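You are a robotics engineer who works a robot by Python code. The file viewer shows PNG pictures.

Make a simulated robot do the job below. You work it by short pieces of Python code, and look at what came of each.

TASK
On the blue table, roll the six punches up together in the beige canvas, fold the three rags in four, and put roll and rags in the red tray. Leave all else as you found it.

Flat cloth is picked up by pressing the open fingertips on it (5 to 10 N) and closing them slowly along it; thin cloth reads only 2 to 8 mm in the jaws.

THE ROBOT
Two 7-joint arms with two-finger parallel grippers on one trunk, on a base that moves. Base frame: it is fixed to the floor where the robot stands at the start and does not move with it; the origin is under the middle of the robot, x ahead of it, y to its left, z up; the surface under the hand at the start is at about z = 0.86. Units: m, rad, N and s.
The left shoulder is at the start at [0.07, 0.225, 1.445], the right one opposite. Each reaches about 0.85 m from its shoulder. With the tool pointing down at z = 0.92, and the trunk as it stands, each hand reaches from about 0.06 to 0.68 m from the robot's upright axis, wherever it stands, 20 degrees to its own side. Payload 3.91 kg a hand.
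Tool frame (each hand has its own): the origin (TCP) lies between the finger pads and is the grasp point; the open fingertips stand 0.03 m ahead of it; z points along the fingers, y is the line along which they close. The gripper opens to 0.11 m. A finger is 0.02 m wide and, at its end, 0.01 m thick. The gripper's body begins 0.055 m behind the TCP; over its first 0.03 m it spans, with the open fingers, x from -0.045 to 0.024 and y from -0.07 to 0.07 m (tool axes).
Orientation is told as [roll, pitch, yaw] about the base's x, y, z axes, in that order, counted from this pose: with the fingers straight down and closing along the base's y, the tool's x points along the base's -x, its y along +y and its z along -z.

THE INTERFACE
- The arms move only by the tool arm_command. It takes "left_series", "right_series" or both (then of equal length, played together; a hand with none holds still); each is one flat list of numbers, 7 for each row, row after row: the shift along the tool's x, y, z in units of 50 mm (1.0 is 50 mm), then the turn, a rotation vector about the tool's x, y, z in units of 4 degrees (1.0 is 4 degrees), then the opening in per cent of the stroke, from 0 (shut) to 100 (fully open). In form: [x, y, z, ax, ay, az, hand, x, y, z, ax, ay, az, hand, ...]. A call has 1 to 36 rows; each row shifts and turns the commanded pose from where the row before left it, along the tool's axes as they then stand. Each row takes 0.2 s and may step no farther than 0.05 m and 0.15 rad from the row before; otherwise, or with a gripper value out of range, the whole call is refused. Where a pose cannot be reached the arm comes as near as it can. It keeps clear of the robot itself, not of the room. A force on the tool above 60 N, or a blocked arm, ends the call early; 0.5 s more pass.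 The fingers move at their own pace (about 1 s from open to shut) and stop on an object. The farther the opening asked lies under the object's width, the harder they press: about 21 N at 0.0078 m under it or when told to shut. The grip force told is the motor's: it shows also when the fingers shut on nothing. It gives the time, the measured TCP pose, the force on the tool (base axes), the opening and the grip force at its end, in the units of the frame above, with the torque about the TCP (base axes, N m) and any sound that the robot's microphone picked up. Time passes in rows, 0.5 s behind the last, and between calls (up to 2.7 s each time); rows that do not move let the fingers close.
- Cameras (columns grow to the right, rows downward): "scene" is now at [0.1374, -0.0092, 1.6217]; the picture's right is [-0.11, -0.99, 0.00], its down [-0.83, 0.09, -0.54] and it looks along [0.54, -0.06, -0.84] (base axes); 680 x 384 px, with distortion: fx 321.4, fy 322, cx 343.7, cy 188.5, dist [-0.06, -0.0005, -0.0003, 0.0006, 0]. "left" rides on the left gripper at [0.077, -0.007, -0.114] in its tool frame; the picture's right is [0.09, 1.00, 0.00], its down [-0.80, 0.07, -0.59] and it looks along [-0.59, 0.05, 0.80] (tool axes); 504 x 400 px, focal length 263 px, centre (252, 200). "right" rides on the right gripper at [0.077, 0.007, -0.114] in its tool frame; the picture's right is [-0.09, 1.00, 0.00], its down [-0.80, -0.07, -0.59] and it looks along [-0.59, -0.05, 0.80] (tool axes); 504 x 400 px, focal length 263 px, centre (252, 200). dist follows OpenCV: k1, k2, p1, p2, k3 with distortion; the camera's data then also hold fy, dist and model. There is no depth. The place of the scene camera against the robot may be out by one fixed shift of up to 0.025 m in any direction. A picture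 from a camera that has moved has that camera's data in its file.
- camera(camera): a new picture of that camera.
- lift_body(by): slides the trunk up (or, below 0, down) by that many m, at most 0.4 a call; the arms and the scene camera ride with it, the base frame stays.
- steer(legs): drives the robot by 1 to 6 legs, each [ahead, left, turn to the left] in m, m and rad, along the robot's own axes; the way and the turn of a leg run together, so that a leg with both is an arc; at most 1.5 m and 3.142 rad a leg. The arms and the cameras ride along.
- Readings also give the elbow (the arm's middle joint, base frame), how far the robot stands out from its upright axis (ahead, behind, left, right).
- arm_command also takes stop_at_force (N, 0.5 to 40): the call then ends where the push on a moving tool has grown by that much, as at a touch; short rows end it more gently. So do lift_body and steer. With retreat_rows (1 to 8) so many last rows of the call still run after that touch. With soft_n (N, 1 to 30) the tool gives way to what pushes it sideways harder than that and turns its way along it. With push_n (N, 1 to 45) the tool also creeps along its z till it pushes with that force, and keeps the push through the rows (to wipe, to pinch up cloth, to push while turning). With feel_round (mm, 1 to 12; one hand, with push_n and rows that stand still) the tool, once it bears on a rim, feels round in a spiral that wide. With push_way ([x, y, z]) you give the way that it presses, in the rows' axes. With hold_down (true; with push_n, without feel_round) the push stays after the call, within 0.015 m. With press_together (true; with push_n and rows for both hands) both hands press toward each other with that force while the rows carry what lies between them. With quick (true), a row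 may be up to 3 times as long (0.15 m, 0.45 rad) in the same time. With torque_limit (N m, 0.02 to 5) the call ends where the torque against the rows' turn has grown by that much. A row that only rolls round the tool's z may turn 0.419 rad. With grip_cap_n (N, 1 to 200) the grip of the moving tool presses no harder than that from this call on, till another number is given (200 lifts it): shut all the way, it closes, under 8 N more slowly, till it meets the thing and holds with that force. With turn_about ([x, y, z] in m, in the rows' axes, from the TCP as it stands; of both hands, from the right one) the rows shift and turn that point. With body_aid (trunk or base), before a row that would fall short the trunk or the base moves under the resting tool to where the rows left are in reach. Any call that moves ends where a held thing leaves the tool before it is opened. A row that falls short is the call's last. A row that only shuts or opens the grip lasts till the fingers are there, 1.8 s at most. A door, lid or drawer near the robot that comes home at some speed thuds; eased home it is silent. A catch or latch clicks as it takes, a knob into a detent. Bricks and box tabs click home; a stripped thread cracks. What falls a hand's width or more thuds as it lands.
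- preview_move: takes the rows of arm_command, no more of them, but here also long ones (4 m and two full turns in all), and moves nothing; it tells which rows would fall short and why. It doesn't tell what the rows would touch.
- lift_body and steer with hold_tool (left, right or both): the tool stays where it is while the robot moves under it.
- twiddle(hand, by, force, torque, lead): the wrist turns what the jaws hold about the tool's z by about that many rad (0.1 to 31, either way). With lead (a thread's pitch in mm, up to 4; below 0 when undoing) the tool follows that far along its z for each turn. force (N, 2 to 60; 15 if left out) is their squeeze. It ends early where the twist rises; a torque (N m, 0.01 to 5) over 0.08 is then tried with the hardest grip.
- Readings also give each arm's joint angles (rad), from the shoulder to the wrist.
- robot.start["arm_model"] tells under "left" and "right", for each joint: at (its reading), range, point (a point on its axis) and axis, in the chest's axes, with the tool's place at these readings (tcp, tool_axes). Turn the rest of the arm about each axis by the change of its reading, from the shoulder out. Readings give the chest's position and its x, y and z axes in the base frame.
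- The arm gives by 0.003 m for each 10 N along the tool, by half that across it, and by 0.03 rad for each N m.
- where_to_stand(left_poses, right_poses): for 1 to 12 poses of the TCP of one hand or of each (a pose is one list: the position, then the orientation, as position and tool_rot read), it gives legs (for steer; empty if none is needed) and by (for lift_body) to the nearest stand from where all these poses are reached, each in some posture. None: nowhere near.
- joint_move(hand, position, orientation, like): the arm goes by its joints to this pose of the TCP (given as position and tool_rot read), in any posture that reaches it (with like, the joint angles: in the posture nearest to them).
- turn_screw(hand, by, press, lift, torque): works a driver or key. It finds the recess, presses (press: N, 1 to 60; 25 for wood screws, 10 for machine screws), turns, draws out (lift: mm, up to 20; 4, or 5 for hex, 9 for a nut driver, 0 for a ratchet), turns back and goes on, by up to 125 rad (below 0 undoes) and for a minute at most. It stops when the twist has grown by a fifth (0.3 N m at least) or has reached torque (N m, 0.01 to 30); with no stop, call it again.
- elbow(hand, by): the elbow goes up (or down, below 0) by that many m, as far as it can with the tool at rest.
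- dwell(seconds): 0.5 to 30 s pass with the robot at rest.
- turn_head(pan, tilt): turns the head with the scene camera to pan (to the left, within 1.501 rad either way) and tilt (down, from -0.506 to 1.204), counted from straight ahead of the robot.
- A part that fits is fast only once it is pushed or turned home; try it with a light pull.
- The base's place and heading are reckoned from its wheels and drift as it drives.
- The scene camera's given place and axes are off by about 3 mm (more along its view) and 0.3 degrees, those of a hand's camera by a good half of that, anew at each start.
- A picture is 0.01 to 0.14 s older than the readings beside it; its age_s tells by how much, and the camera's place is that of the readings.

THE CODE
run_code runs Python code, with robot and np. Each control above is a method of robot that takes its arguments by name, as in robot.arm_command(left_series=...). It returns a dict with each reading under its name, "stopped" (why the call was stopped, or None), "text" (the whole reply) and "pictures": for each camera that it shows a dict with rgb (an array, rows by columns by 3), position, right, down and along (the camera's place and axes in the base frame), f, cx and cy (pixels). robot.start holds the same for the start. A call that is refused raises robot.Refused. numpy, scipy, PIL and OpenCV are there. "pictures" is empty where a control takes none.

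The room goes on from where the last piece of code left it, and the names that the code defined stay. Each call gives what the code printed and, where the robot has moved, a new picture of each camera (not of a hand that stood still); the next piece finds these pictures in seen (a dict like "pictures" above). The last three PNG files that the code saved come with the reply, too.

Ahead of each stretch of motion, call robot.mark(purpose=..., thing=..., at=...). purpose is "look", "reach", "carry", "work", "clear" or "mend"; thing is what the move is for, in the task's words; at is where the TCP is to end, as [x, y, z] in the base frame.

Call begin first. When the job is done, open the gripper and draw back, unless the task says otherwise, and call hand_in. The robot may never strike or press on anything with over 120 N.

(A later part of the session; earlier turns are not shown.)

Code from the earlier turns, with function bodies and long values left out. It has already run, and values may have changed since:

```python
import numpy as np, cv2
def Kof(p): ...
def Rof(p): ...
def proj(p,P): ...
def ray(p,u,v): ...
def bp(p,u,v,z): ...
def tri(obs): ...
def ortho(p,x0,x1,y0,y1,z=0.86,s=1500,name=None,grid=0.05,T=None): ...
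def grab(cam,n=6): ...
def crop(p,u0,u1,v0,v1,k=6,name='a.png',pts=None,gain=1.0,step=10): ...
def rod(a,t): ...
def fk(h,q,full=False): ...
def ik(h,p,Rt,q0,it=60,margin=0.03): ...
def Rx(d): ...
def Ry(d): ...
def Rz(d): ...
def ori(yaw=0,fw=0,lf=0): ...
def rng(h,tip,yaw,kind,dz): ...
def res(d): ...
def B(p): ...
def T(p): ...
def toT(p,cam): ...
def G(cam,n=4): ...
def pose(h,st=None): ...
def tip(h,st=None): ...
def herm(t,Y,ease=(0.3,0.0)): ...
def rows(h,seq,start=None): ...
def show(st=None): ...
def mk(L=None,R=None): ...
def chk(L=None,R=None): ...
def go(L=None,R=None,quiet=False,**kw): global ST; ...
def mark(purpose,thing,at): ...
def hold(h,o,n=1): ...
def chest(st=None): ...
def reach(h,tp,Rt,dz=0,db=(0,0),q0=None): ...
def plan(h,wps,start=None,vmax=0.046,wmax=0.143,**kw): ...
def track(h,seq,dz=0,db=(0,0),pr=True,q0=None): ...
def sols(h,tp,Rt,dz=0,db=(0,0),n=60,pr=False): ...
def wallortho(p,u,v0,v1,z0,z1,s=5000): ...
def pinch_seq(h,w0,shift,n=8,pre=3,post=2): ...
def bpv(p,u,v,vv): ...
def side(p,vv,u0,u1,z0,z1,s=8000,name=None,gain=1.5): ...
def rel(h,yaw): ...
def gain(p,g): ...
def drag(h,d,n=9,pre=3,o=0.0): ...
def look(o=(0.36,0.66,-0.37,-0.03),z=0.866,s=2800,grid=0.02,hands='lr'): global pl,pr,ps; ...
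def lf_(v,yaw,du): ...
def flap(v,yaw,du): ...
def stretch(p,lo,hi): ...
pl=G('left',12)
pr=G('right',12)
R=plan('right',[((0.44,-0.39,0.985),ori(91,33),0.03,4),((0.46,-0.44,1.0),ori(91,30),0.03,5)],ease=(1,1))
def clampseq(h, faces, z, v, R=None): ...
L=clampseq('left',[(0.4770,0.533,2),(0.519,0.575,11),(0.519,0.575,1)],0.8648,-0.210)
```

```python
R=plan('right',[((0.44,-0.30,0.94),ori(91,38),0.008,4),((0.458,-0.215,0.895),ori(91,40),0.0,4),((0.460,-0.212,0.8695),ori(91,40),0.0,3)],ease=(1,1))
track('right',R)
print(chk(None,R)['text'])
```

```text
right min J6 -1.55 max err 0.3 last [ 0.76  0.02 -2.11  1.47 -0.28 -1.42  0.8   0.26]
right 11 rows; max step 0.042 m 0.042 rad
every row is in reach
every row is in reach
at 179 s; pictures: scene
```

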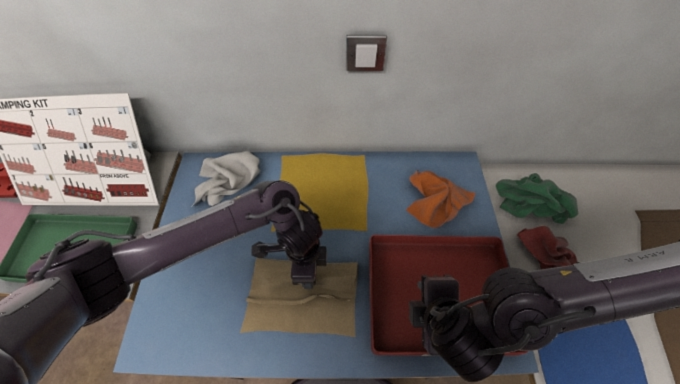

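```python
mark('reach','beige canvas',(0.441,-0.212,0.892))
go(None,R,quiet=True)
Rr=pose('right')[1]
way=(Rr.T@np.array([0,0,-1.0])).tolist(); print(way)
mark('work','beige canvas',(0.441,-0.212,0.890))
go(None,hold('right',0.0,3),push_n=8,push_way=way,hold_down=True)
look(hands='l')
```

```text
[-0.018998856853967346, 0.6456295284960819, 0.7634144060549086]
left tip [ 0.5477 -0.2088  0.8644] z [ 0.002  0.003 -1.   ] x [-0.002  1.     0.003] open 0.0559 gf 0.8 F [-1.4 -2.1 -1.4] q [ 0.67  0.41 -1.26  1.36 -1.22 -0.76  0.68]
right tip [ 0.4598 -0.2115  0.8671] z [ 0.648 -0.003 -0.762] x [ 0.015 -1.     0.017] open 0.0 gf 15.8 F [ 1.9 -2.   9.6] q [ 0.76  0.01 -2.13  1.47 -0.26 -1.43  0.79]
t 183.3 stopped None chest [ 0.157 -0.288  1.445] {'left_mean force': [-0.58, -2.5, -1.35], 'right_mean force': [1.89, -0.5, 3.96], 'right_still pressing with': 8, "right joints allow a turn about the tool's z of": [4.363, -1.92], 'stops so far': 2}
at 183 s; pictures: scene, right, o.png, l.png
```

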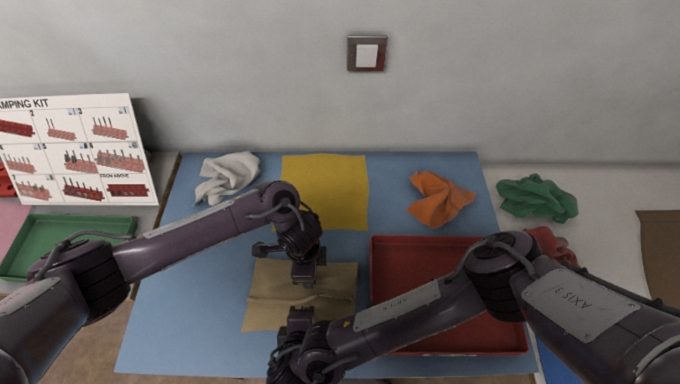

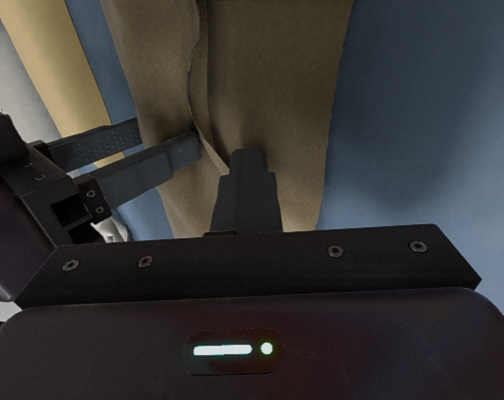

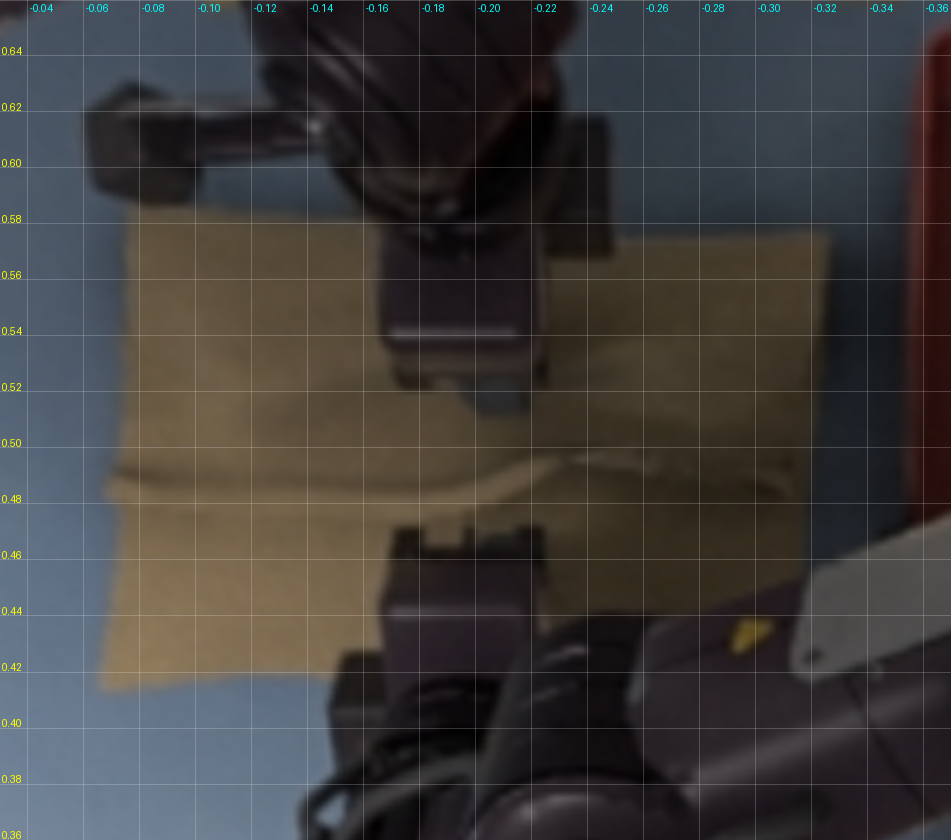

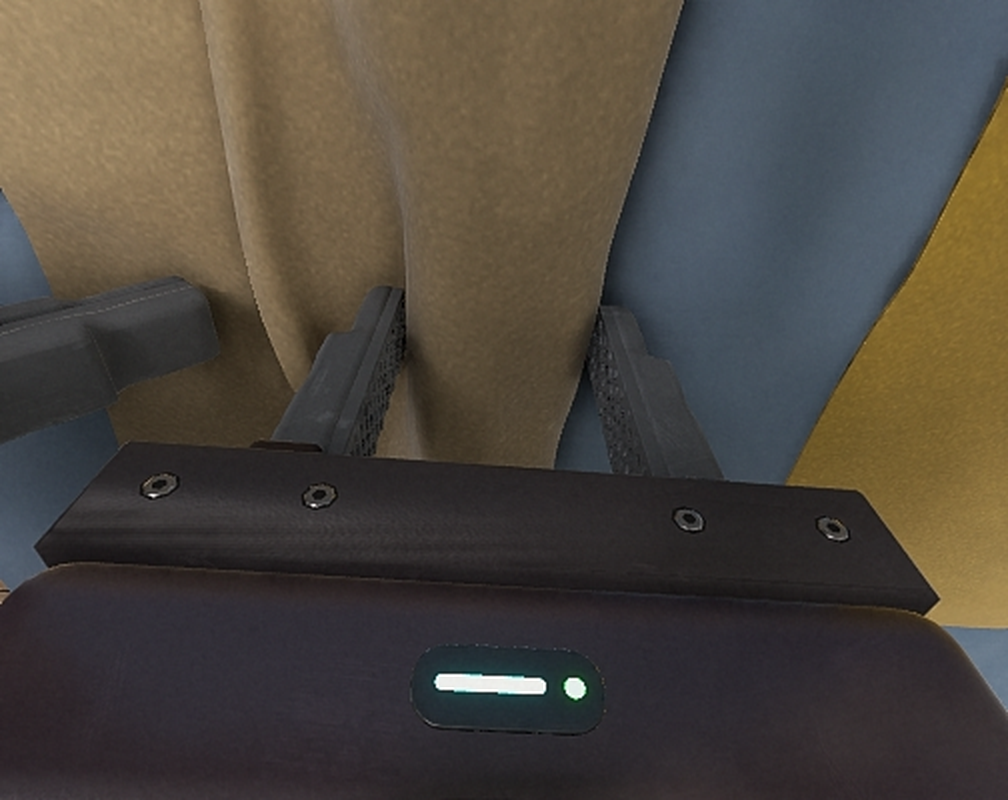

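```python
L=clampseq('left',[(0.523,0.583,2),(0.559,0.615,10)],0.8650,-0.209)
mark('work','beige canvas with punches',(0.587,-0.21,0.895))
go(L,None,stop_at_force=11)
look(o=(0.38,0.68,-0.37,-0.03))
```

```text
left tip [ 0.5778 -0.2096  0.8656] z [-0.012 -0.002 -1.   ] x [ 0.     1.    -0.002] open 0.0575 gf 1.7 F [-4.  -0.4  1.3] q [ 0.72  0.36 -1.24  1.24 -1.22 -0.71  0.62]
right tip [ 0.4626 -0.2118  0.8671] z [ 0.653 -0.005 -0.757] x [ 0.012 -1.     0.017] open 0.0 gf 15.5 F [ 6.8 -0.6  7.9] q [ 0.76  0.01 -2.13  1.46 -0.26 -1.43  0.8 ]
t 186.1 stopped stopped in row 11 (left hand): the force on the tool changed by as much as was asked; the commanded pose now lies on the row's line, as far along as the tool got chest [ 0.157 -0.288  1.445] {'right_still pressing with': 8, "left joints allow a turn about the tool's z of": [4.363, -4.887], 'stops so far': 2, 'stopped in row 11 (left hand)': "the force on the tool changed by as much as was asked; the commanded pose now lies on the row's line, as far along as the tool got"}
at 186 s; pictures: scene, left, o.png, l.png, r.png
```

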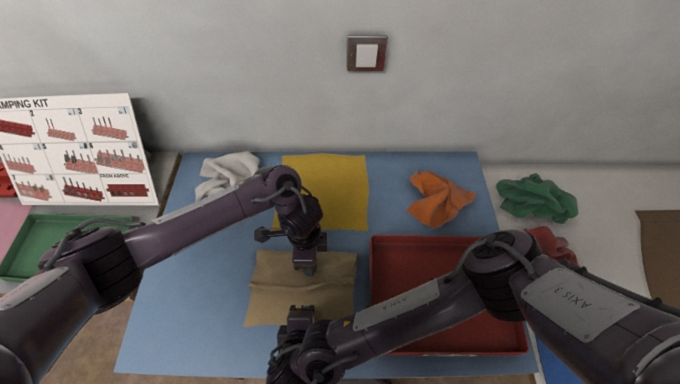

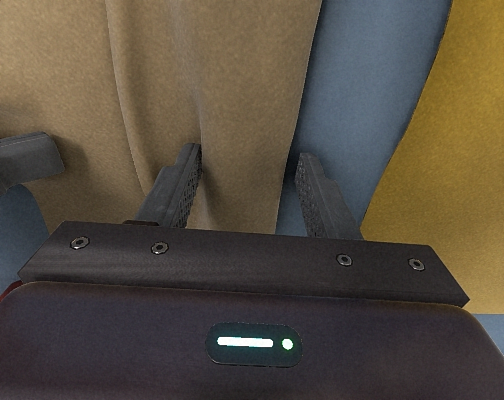

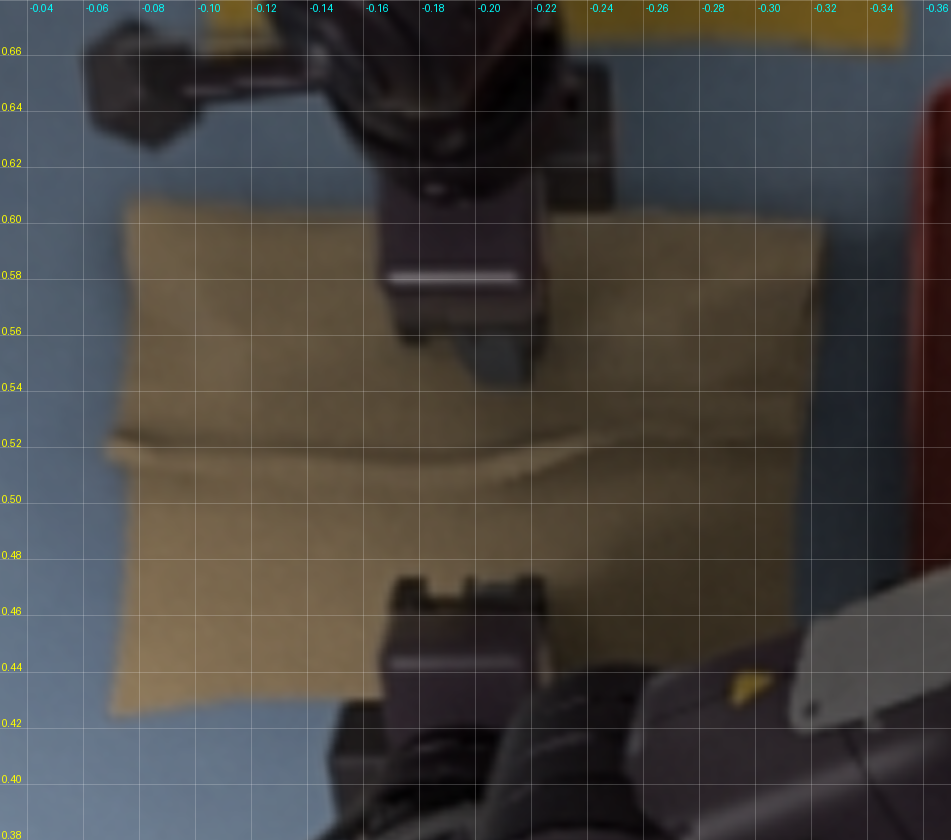

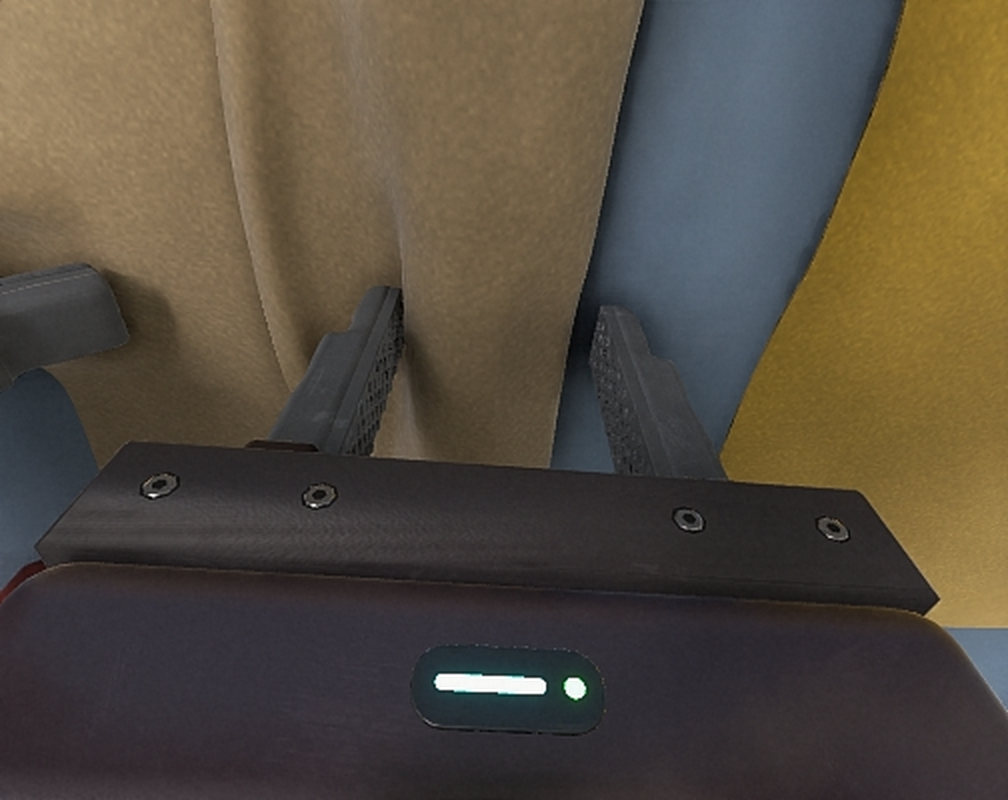

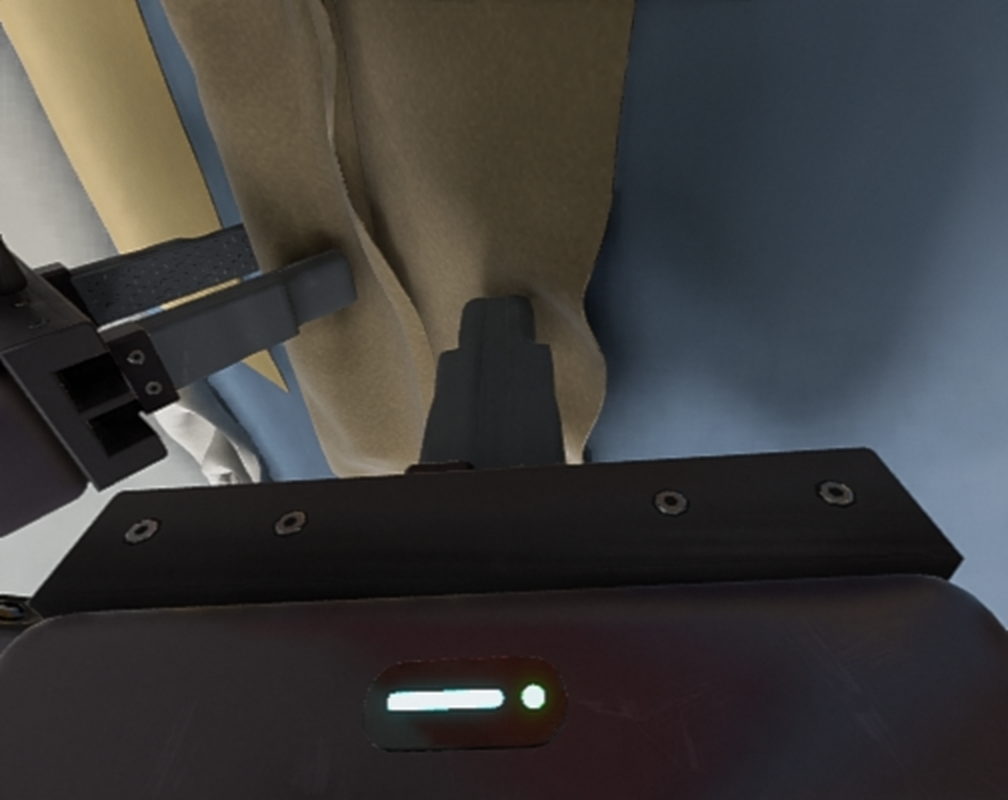

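```python
def fr(f,r,z,v=-0.205): return ((f+r)/2,v,z)
L=plan('left',[(fr(0.540,0.610,0.877),ori(-90,0),0.070,3),(fr(0.500,0.607,0.879),None,0.107,4),(fr(0.498,0.606,0.8635),None,0.108,3)],ease=(1,1))
track('left',L)
mark('reach','beige canvas',(0.552,-0.205,0.893))
go(L,None)
look(o=(0.38,0.68,-0.37,-0.03))
```

```text
left min J6 -0.74 max err 0.1 last [ 0.67  0.41 -1.26  1.34 -1.21 -0.74  0.65  0.12]
left tip [ 0.5534 -0.2059  0.863 ] z [ 0.012  0.004 -1.   ] x [-0.002  1.     0.004] open 0.1066 gf 0.0 F [ 0.7 -0.6 -0.1] q [ 0.67  0.41 -1.26  1.36 -1.2  -0.76  0.66]
right tip [ 0.4611 -0.2113  0.8671] z [ 0.651 -0.004 -0.759] x [ 0.014 -1.     0.017] open 0.0 gf 15.4 F [ 4.3 -0.4  8.2] q [ 0.76  0.01 -2.13  1.47 -0.26 -1.43  0.8 ]
t 189.0 stopped None chest [ 0.157 -0.287  1.445] {'right_still pressing with': 8, "left joints allow a turn about the tool's z of": [4.363, -4.887], 'stops so far': 2}
at 189 s; pictures: scene, left, o.png, l.png, r.png
```

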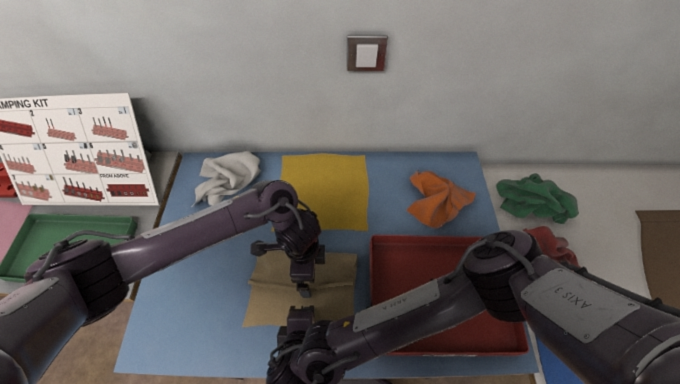

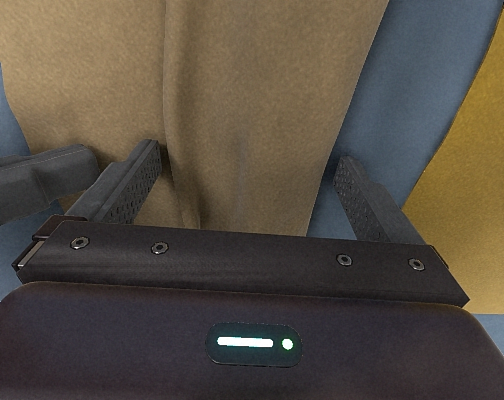

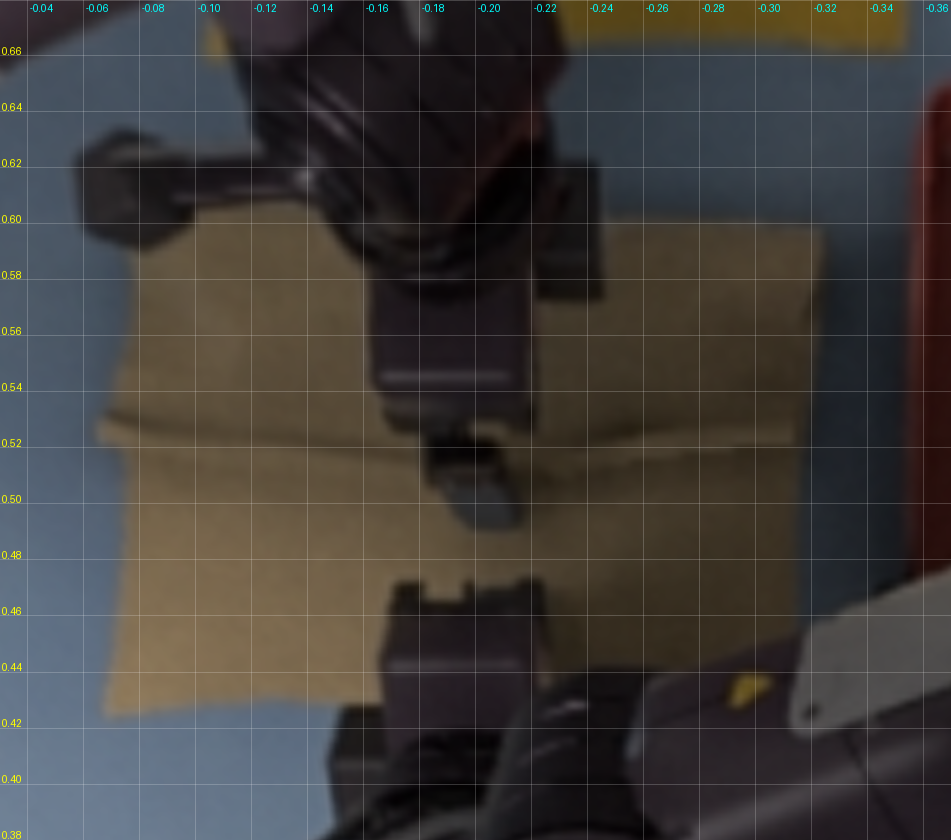

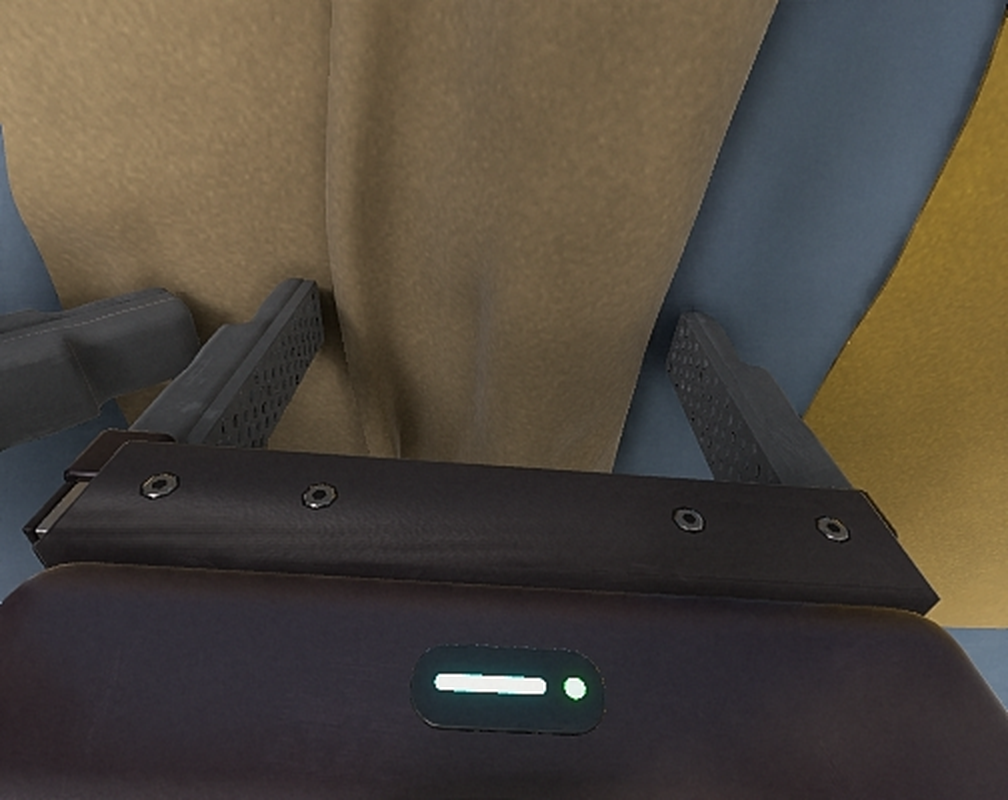

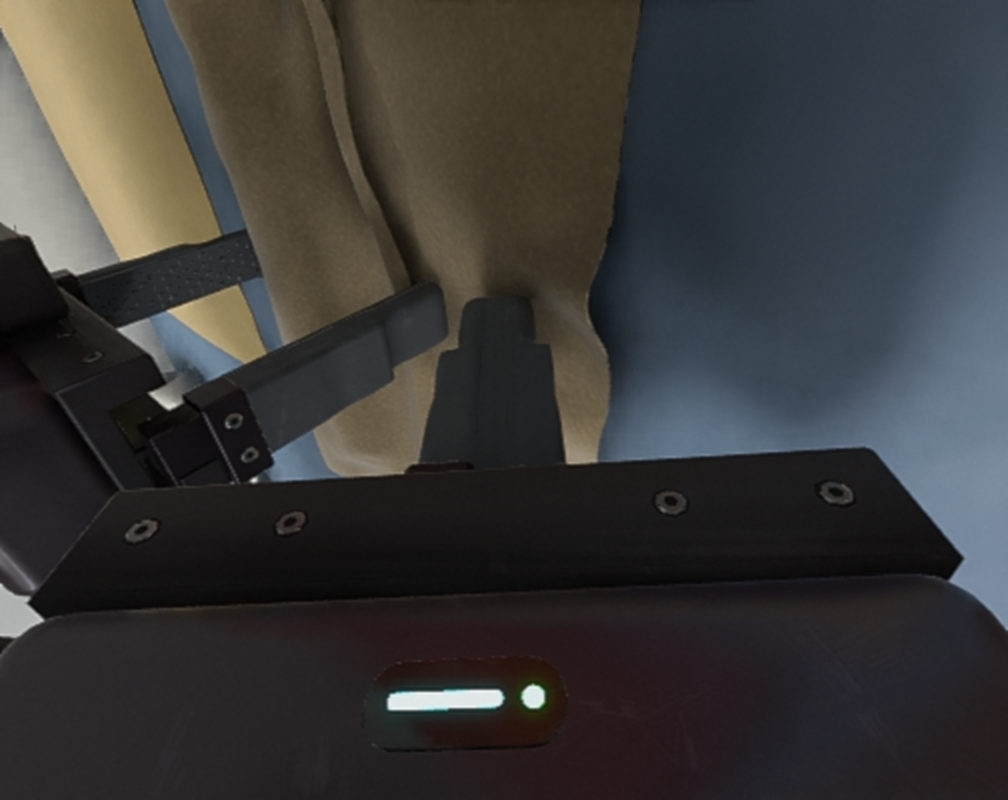

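```python
L=clampseq('left',[(0.546,0.607,9),(0.582,0.641,9)],0.8633,-0.206)
mark('work','beige canvas with punches',(0.611,-0.206,0.893))
go(L,None,stop_at_force=10)
look(o=(0.38,0.68,-0.37,-0.03))
```

```text
left tip [ 0.5872 -0.206   0.8626] z [ 0.002  0.003 -1.   ] x [0.003 1.    0.003] open 0.061 gf 1.2 F [-1.1 -1.8  0.2] q [ 0.72  0.35 -1.24  1.22 -1.2  -0.71  0.58]
right tip [ 0.462  -0.2116  0.8671] z [ 0.652 -0.004 -0.758] x [ 0.014 -1.     0.017] open 0.0 gf 15.7 F [ 6.  -0.7  7.7] q [ 0.76  0.01 -2.13  1.46 -0.26 -1.43  0.8 ]
t 192.4 stopped stopped in row 14 (left hand): the force on the tool changed by as much as was asked; the commanded pose now lies on the row's line, as far along as the tool got chest [ 0.157 -0.287  1.445] {'right_still pressing with': 8, "left joints allow a turn about the tool's z of": [4.363, -4.887], 'stops so far': 2, 'stopped in row 14 (left hand)': "the force on the tool changed by as much as was asked; the commanded pose now lies on the row's line, as far along as the tool got"}
at 192 s; pictures: scene, left, o.png, l.png, r.png
```

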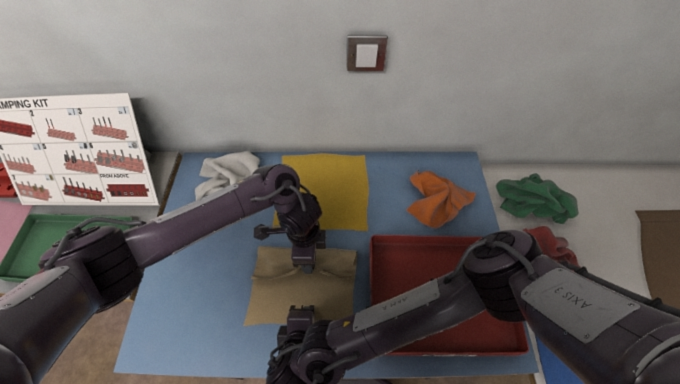

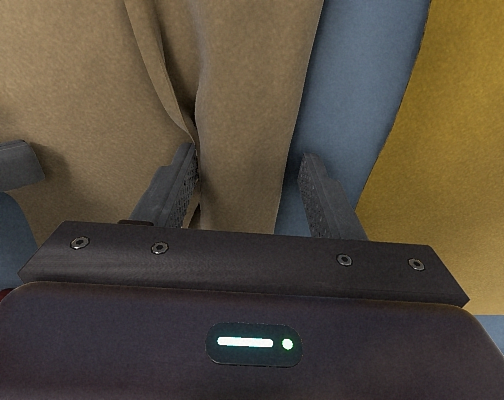

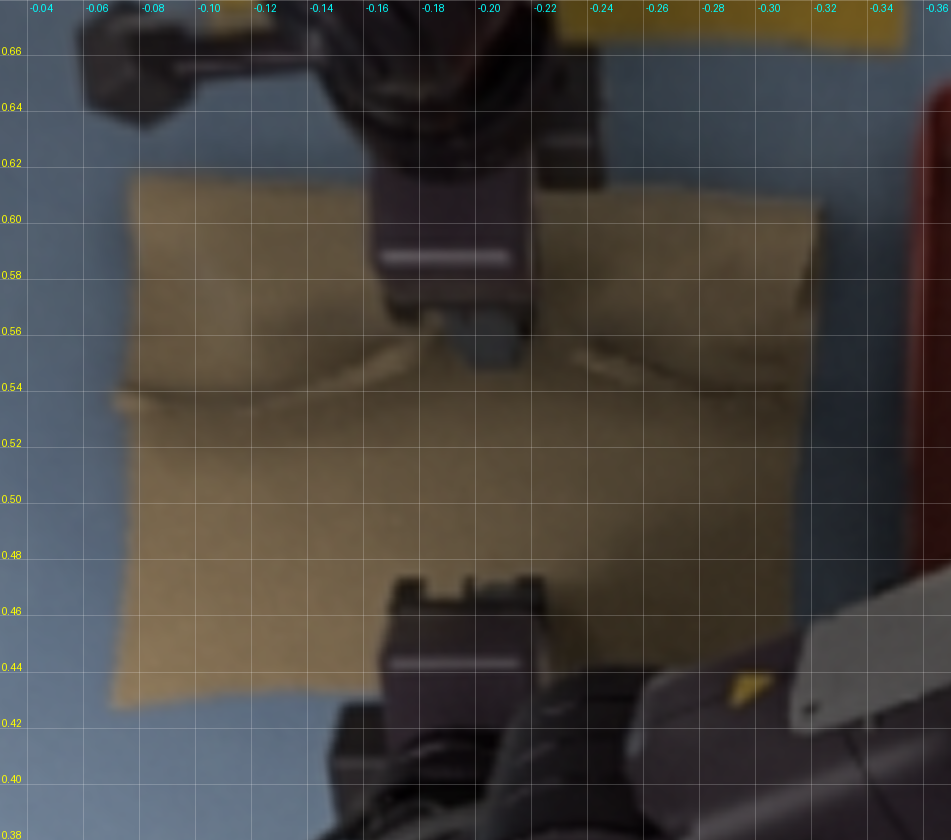

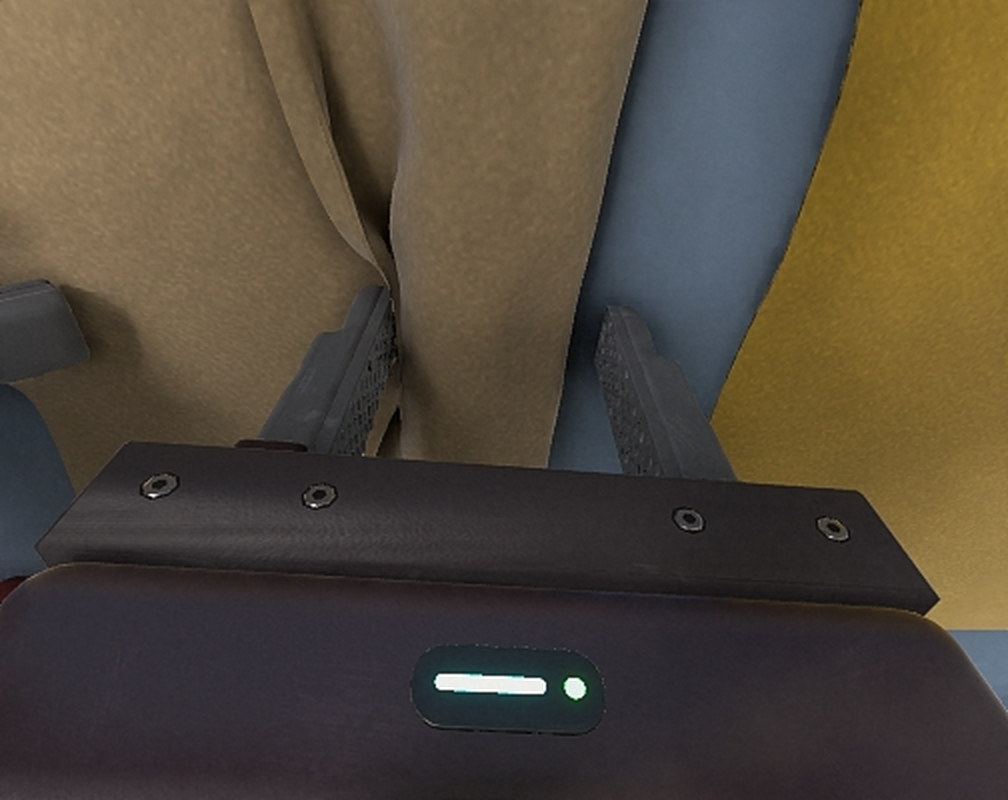

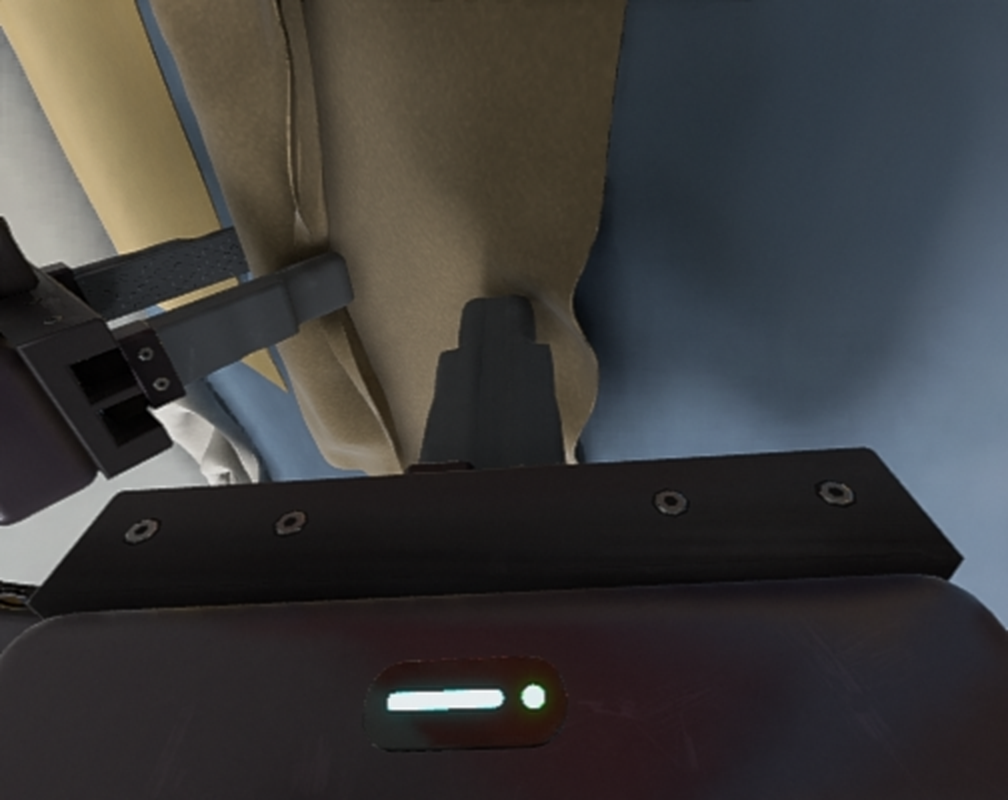

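```python
tl=tip('left');tr=tip('right')
L=plan('left',[(tl+[-0.003,0,0.002],None,0.068,1),(tl+[-0.006,0,0.048],ori(-90,2),0.068,3),((0.53,-0.125,0.935),ori(-55,8),0.05,5),((0.437,-0.098,0.905),ori(0,14),0.032,8)],ease=(0,1))
R=plan('right',[(tr+[-0.001,0,0.004],None,0.0,1),(tr+[-0.015,-0.01,0.04],ori(88,38),0.005,3),((0.43,-0.27,0.92),ori(50,27),0.025,5),((0.435,-0.285,0.905),ori(0,16),0.032,8)],ease=(0,1))
print(len(L),len(R))
track('left',L);track('right',R)
print(chk(L,R)['text'])
```

```text
18 18
left min J6 -1.01 max err 0.2 last [ 0.1   1.03 -1.06  2.09 -0.57 -1.01  1.8   0.06]
right min J6 -1.52 max err 0.1 last [ 0.15  0.45 -1.32  1.87  0.13 -1.4   1.21  0.01]
left 18 rows; max step 0.022 m 0.133 rad
right 18 rows; max step 0.017 m 0.139 rad
every row is in reach
every row is in reach
at 192 s; pictures: scene
```

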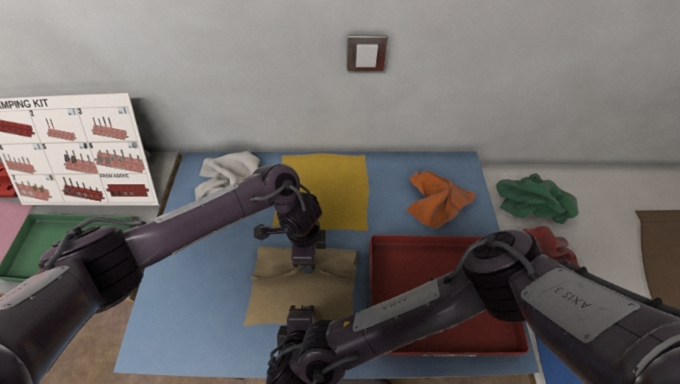

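```python
mark('reach','beige canvas',(0.43,-0.098,0.934))
go(L,R)
look(o=(0.38,0.68,-0.37,-0.03))
```

```text
left tip [ 0.4379 -0.0977  0.9039] z [ 0.248  0.002 -0.969] x [-0.969 -0.    -0.248] open 0.0321 gf 0.0 F [ 0.7 -1.9 -2.3] q [ 0.22  1.05 -1.2   2.09 -0.54 -1.    1.84]
right tip [ 0.4336 -0.2859  0.9023] z [ 0.264  0.001 -0.965] x [-0.965 -0.003 -0.264] open 0.032 gf 0.1 F [ 0.3 -0.   0.3] q [ 0.13  0.45 -1.3   1.87  0.14 -1.4   1.19]
t 196.6 stopped None chest [ 0.155 -0.287  1.445] {"left joints allow a turn about the tool's z of": [5.585, -3.316], "right joints allow a turn about the tool's z of": [3.316, -6.283], 'stops so far': 2}
at 197 s; pictures: scene, right, left, o.png, l.png, r.png
```

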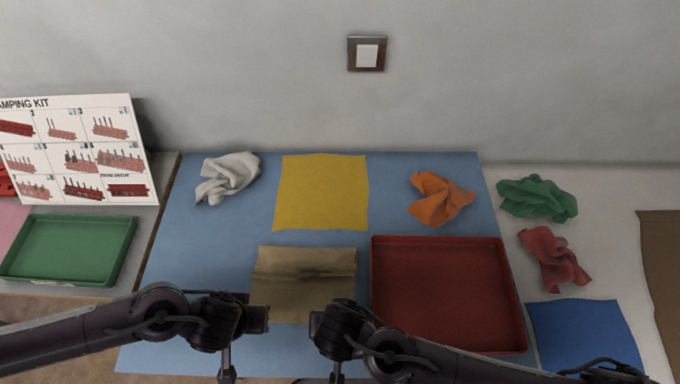

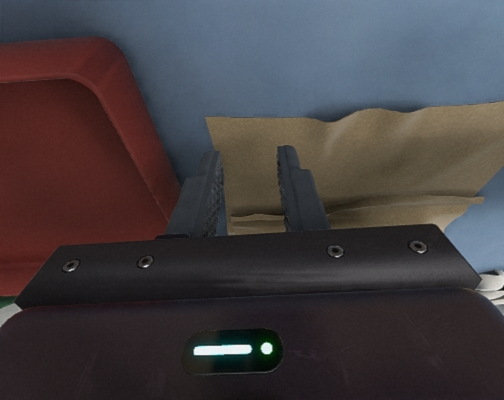

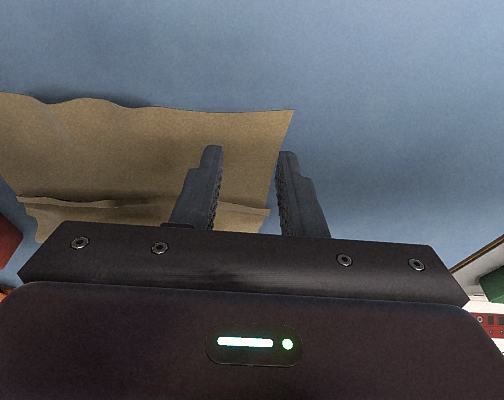

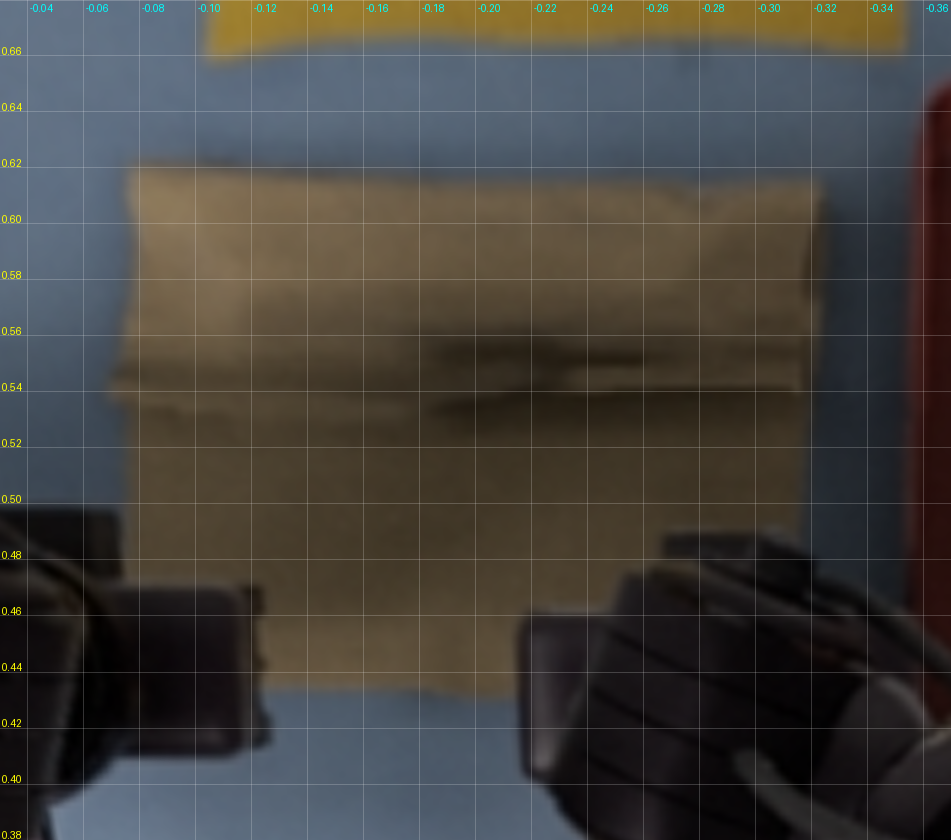

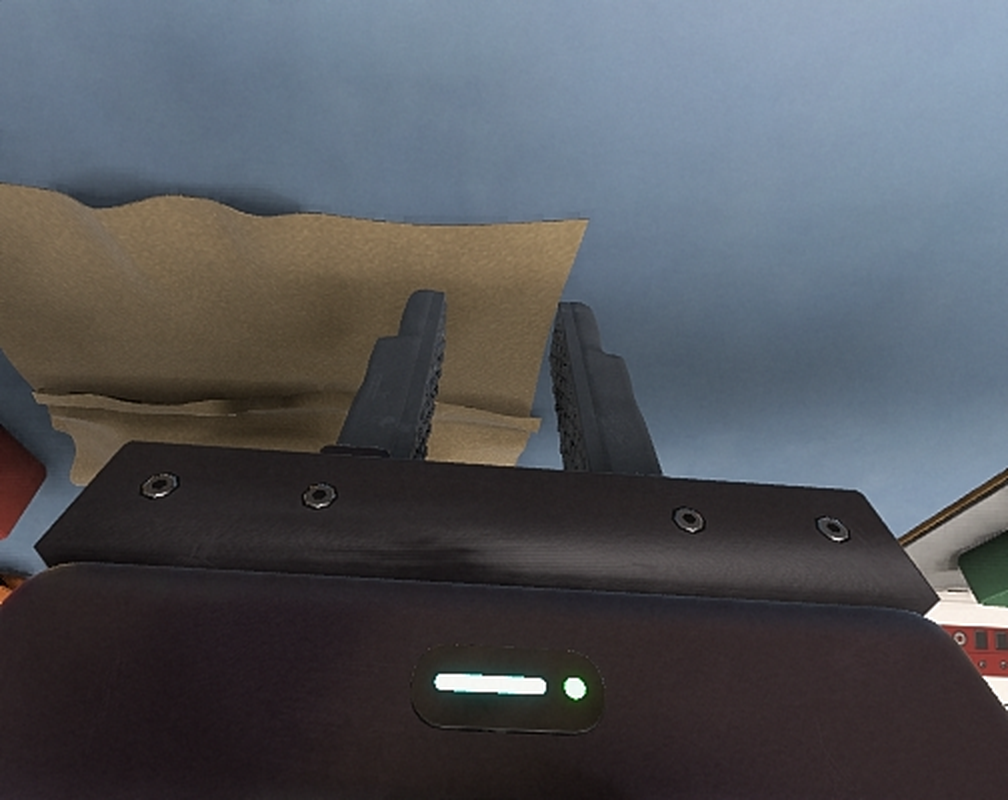

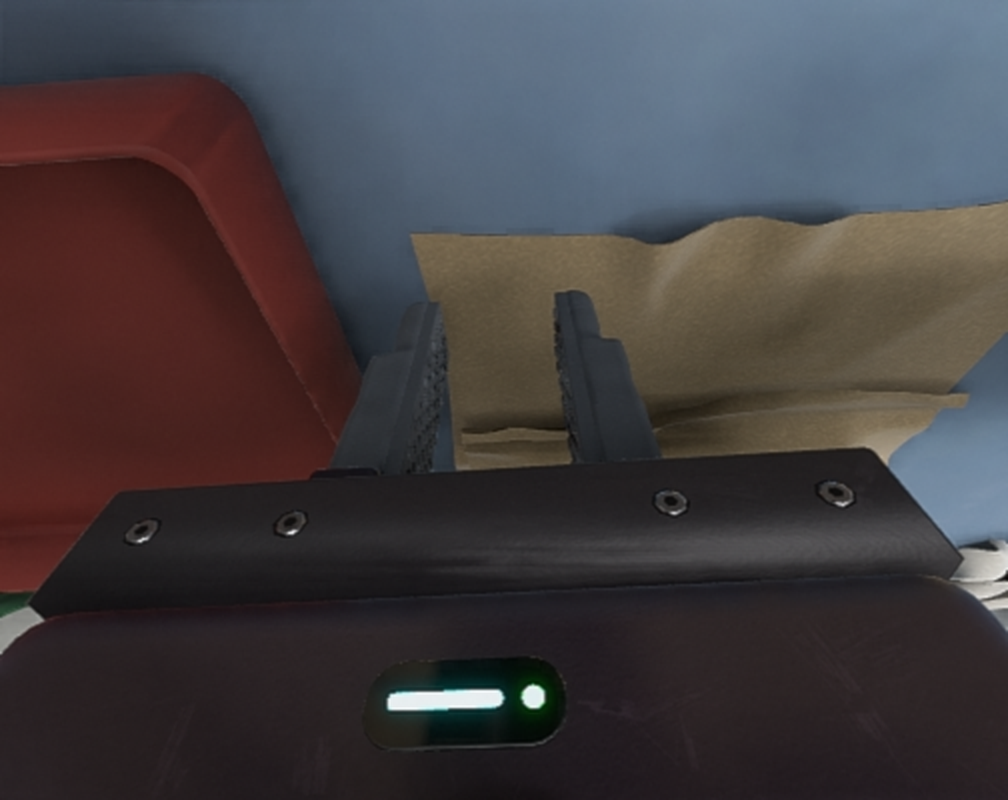

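```python
for name,px in [('L corner',(294,109.5)),('L edge a',(260,111.5)),('L edge b',(220,112.5)),('L edge c',(180,109.5)),('L side',(280,160))]:
    print(name,np.round(bp(pl,*px,0.8612),4))
for name,px in [('R corner',(205.5,117)),('R edge a',(240,117.3)),('R edge b',(280,117.3)),('R edge c',(310,118)),('R side',(214,150))]:
    print(name,np.round(bp(pr,*px,0.8612),4))
import inspect
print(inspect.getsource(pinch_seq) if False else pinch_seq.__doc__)
s=pinch_seq('left',0.032,np.array([0,-0.016,0]))
for a in s: print(np.round(a[0],4),a[2])
```

```text
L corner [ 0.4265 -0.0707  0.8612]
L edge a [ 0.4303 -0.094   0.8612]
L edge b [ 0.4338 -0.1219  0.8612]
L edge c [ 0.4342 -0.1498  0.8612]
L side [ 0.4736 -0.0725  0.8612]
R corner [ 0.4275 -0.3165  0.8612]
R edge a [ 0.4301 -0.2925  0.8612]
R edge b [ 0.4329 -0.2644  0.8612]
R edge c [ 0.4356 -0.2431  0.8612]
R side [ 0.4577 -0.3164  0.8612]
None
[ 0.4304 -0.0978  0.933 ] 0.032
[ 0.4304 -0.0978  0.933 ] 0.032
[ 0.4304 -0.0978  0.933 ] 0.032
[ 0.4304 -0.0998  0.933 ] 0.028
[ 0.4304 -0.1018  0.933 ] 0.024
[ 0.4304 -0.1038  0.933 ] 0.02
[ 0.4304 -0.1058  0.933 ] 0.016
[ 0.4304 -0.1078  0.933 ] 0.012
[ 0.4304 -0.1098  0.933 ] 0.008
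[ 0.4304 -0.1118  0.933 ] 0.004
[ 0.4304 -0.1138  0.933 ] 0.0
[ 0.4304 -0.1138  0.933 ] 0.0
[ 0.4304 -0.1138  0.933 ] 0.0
at 197 s; pictures: none, as the robot has not moved
```

```python
w0=0.028
L=plan('left',[((0.4345,-0.0955,0.878),ori(0,3),w0,4),((0.4345,-0.0955,0.8635),ori(0,0),w0,3)],ease=(1,1))
R=plan('right',[((0.4345,-0.2915,0.878),ori(0,4),w0,4),((0.4345,-0.2915,0.8632),ori(0,1),w0,3)],ease=(1,1))
track('left',L);track('right',R)
```

```text
left min J6 -0.96 max err 0.2 last [ 0.27  0.85 -1.06  1.81 -1.06 -0.83  2.07  0.1 ]
right min J6 -1.43 max err 0.3 last [-0.14  0.19 -0.8   1.68 -0.11 -1.43  0.93  0.19]
at 197 s; pictures: none, as the robot has not moved
```

```python
mark('reach','beige canvas',(0.4345,-0.0955,0.892))
go(L,R,quiet=True)
mark('work','beige canvas',(0.4345,-0.107,0.891))
go(pinch_seq('left',w0,np.array([0,-0.011,0])),pinch_seq('right',w0,np.array([0,0.011,0])),push_n=7)
look(o=(0.38,0.68,-0.37,-0.03))
```

```text
left tip [ 0.4343 -0.1072  0.8616] z [ 0.007  0.    -1.   ] x [-1.    -0.    -0.007] open 0.0049 gf 13.5 F [-0.2  2.2  5.3] q [ 0.26  0.82 -1.06  1.81 -1.05 -0.86  2.08]
right tip [ 0.435  -0.2798  0.8611] z [ 0.024 -0.    -1.   ] x [-1.     0.002 -0.024] open 0.0018 gf 15.8 F [-0.1 -2.2  8.5] q [-0.12  0.18 -0.85  1.66 -0.07 -1.42  0.94]
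t 201.2 stopped None chest [ 0.154 -0.287  1.445] {'left_mean force': [-1.17, 1.76, 5.91], 'right_mean force': [0.91, -1.8, 7.31], "left joints allow a turn about the tool's z of": [5.76, -3.665], "right joints allow a turn about the tool's z of": [2.443, -6.283], 'stops so far': 2}
at 201 s; pictures: scene, right, left, o.png, l.png, r.png
```

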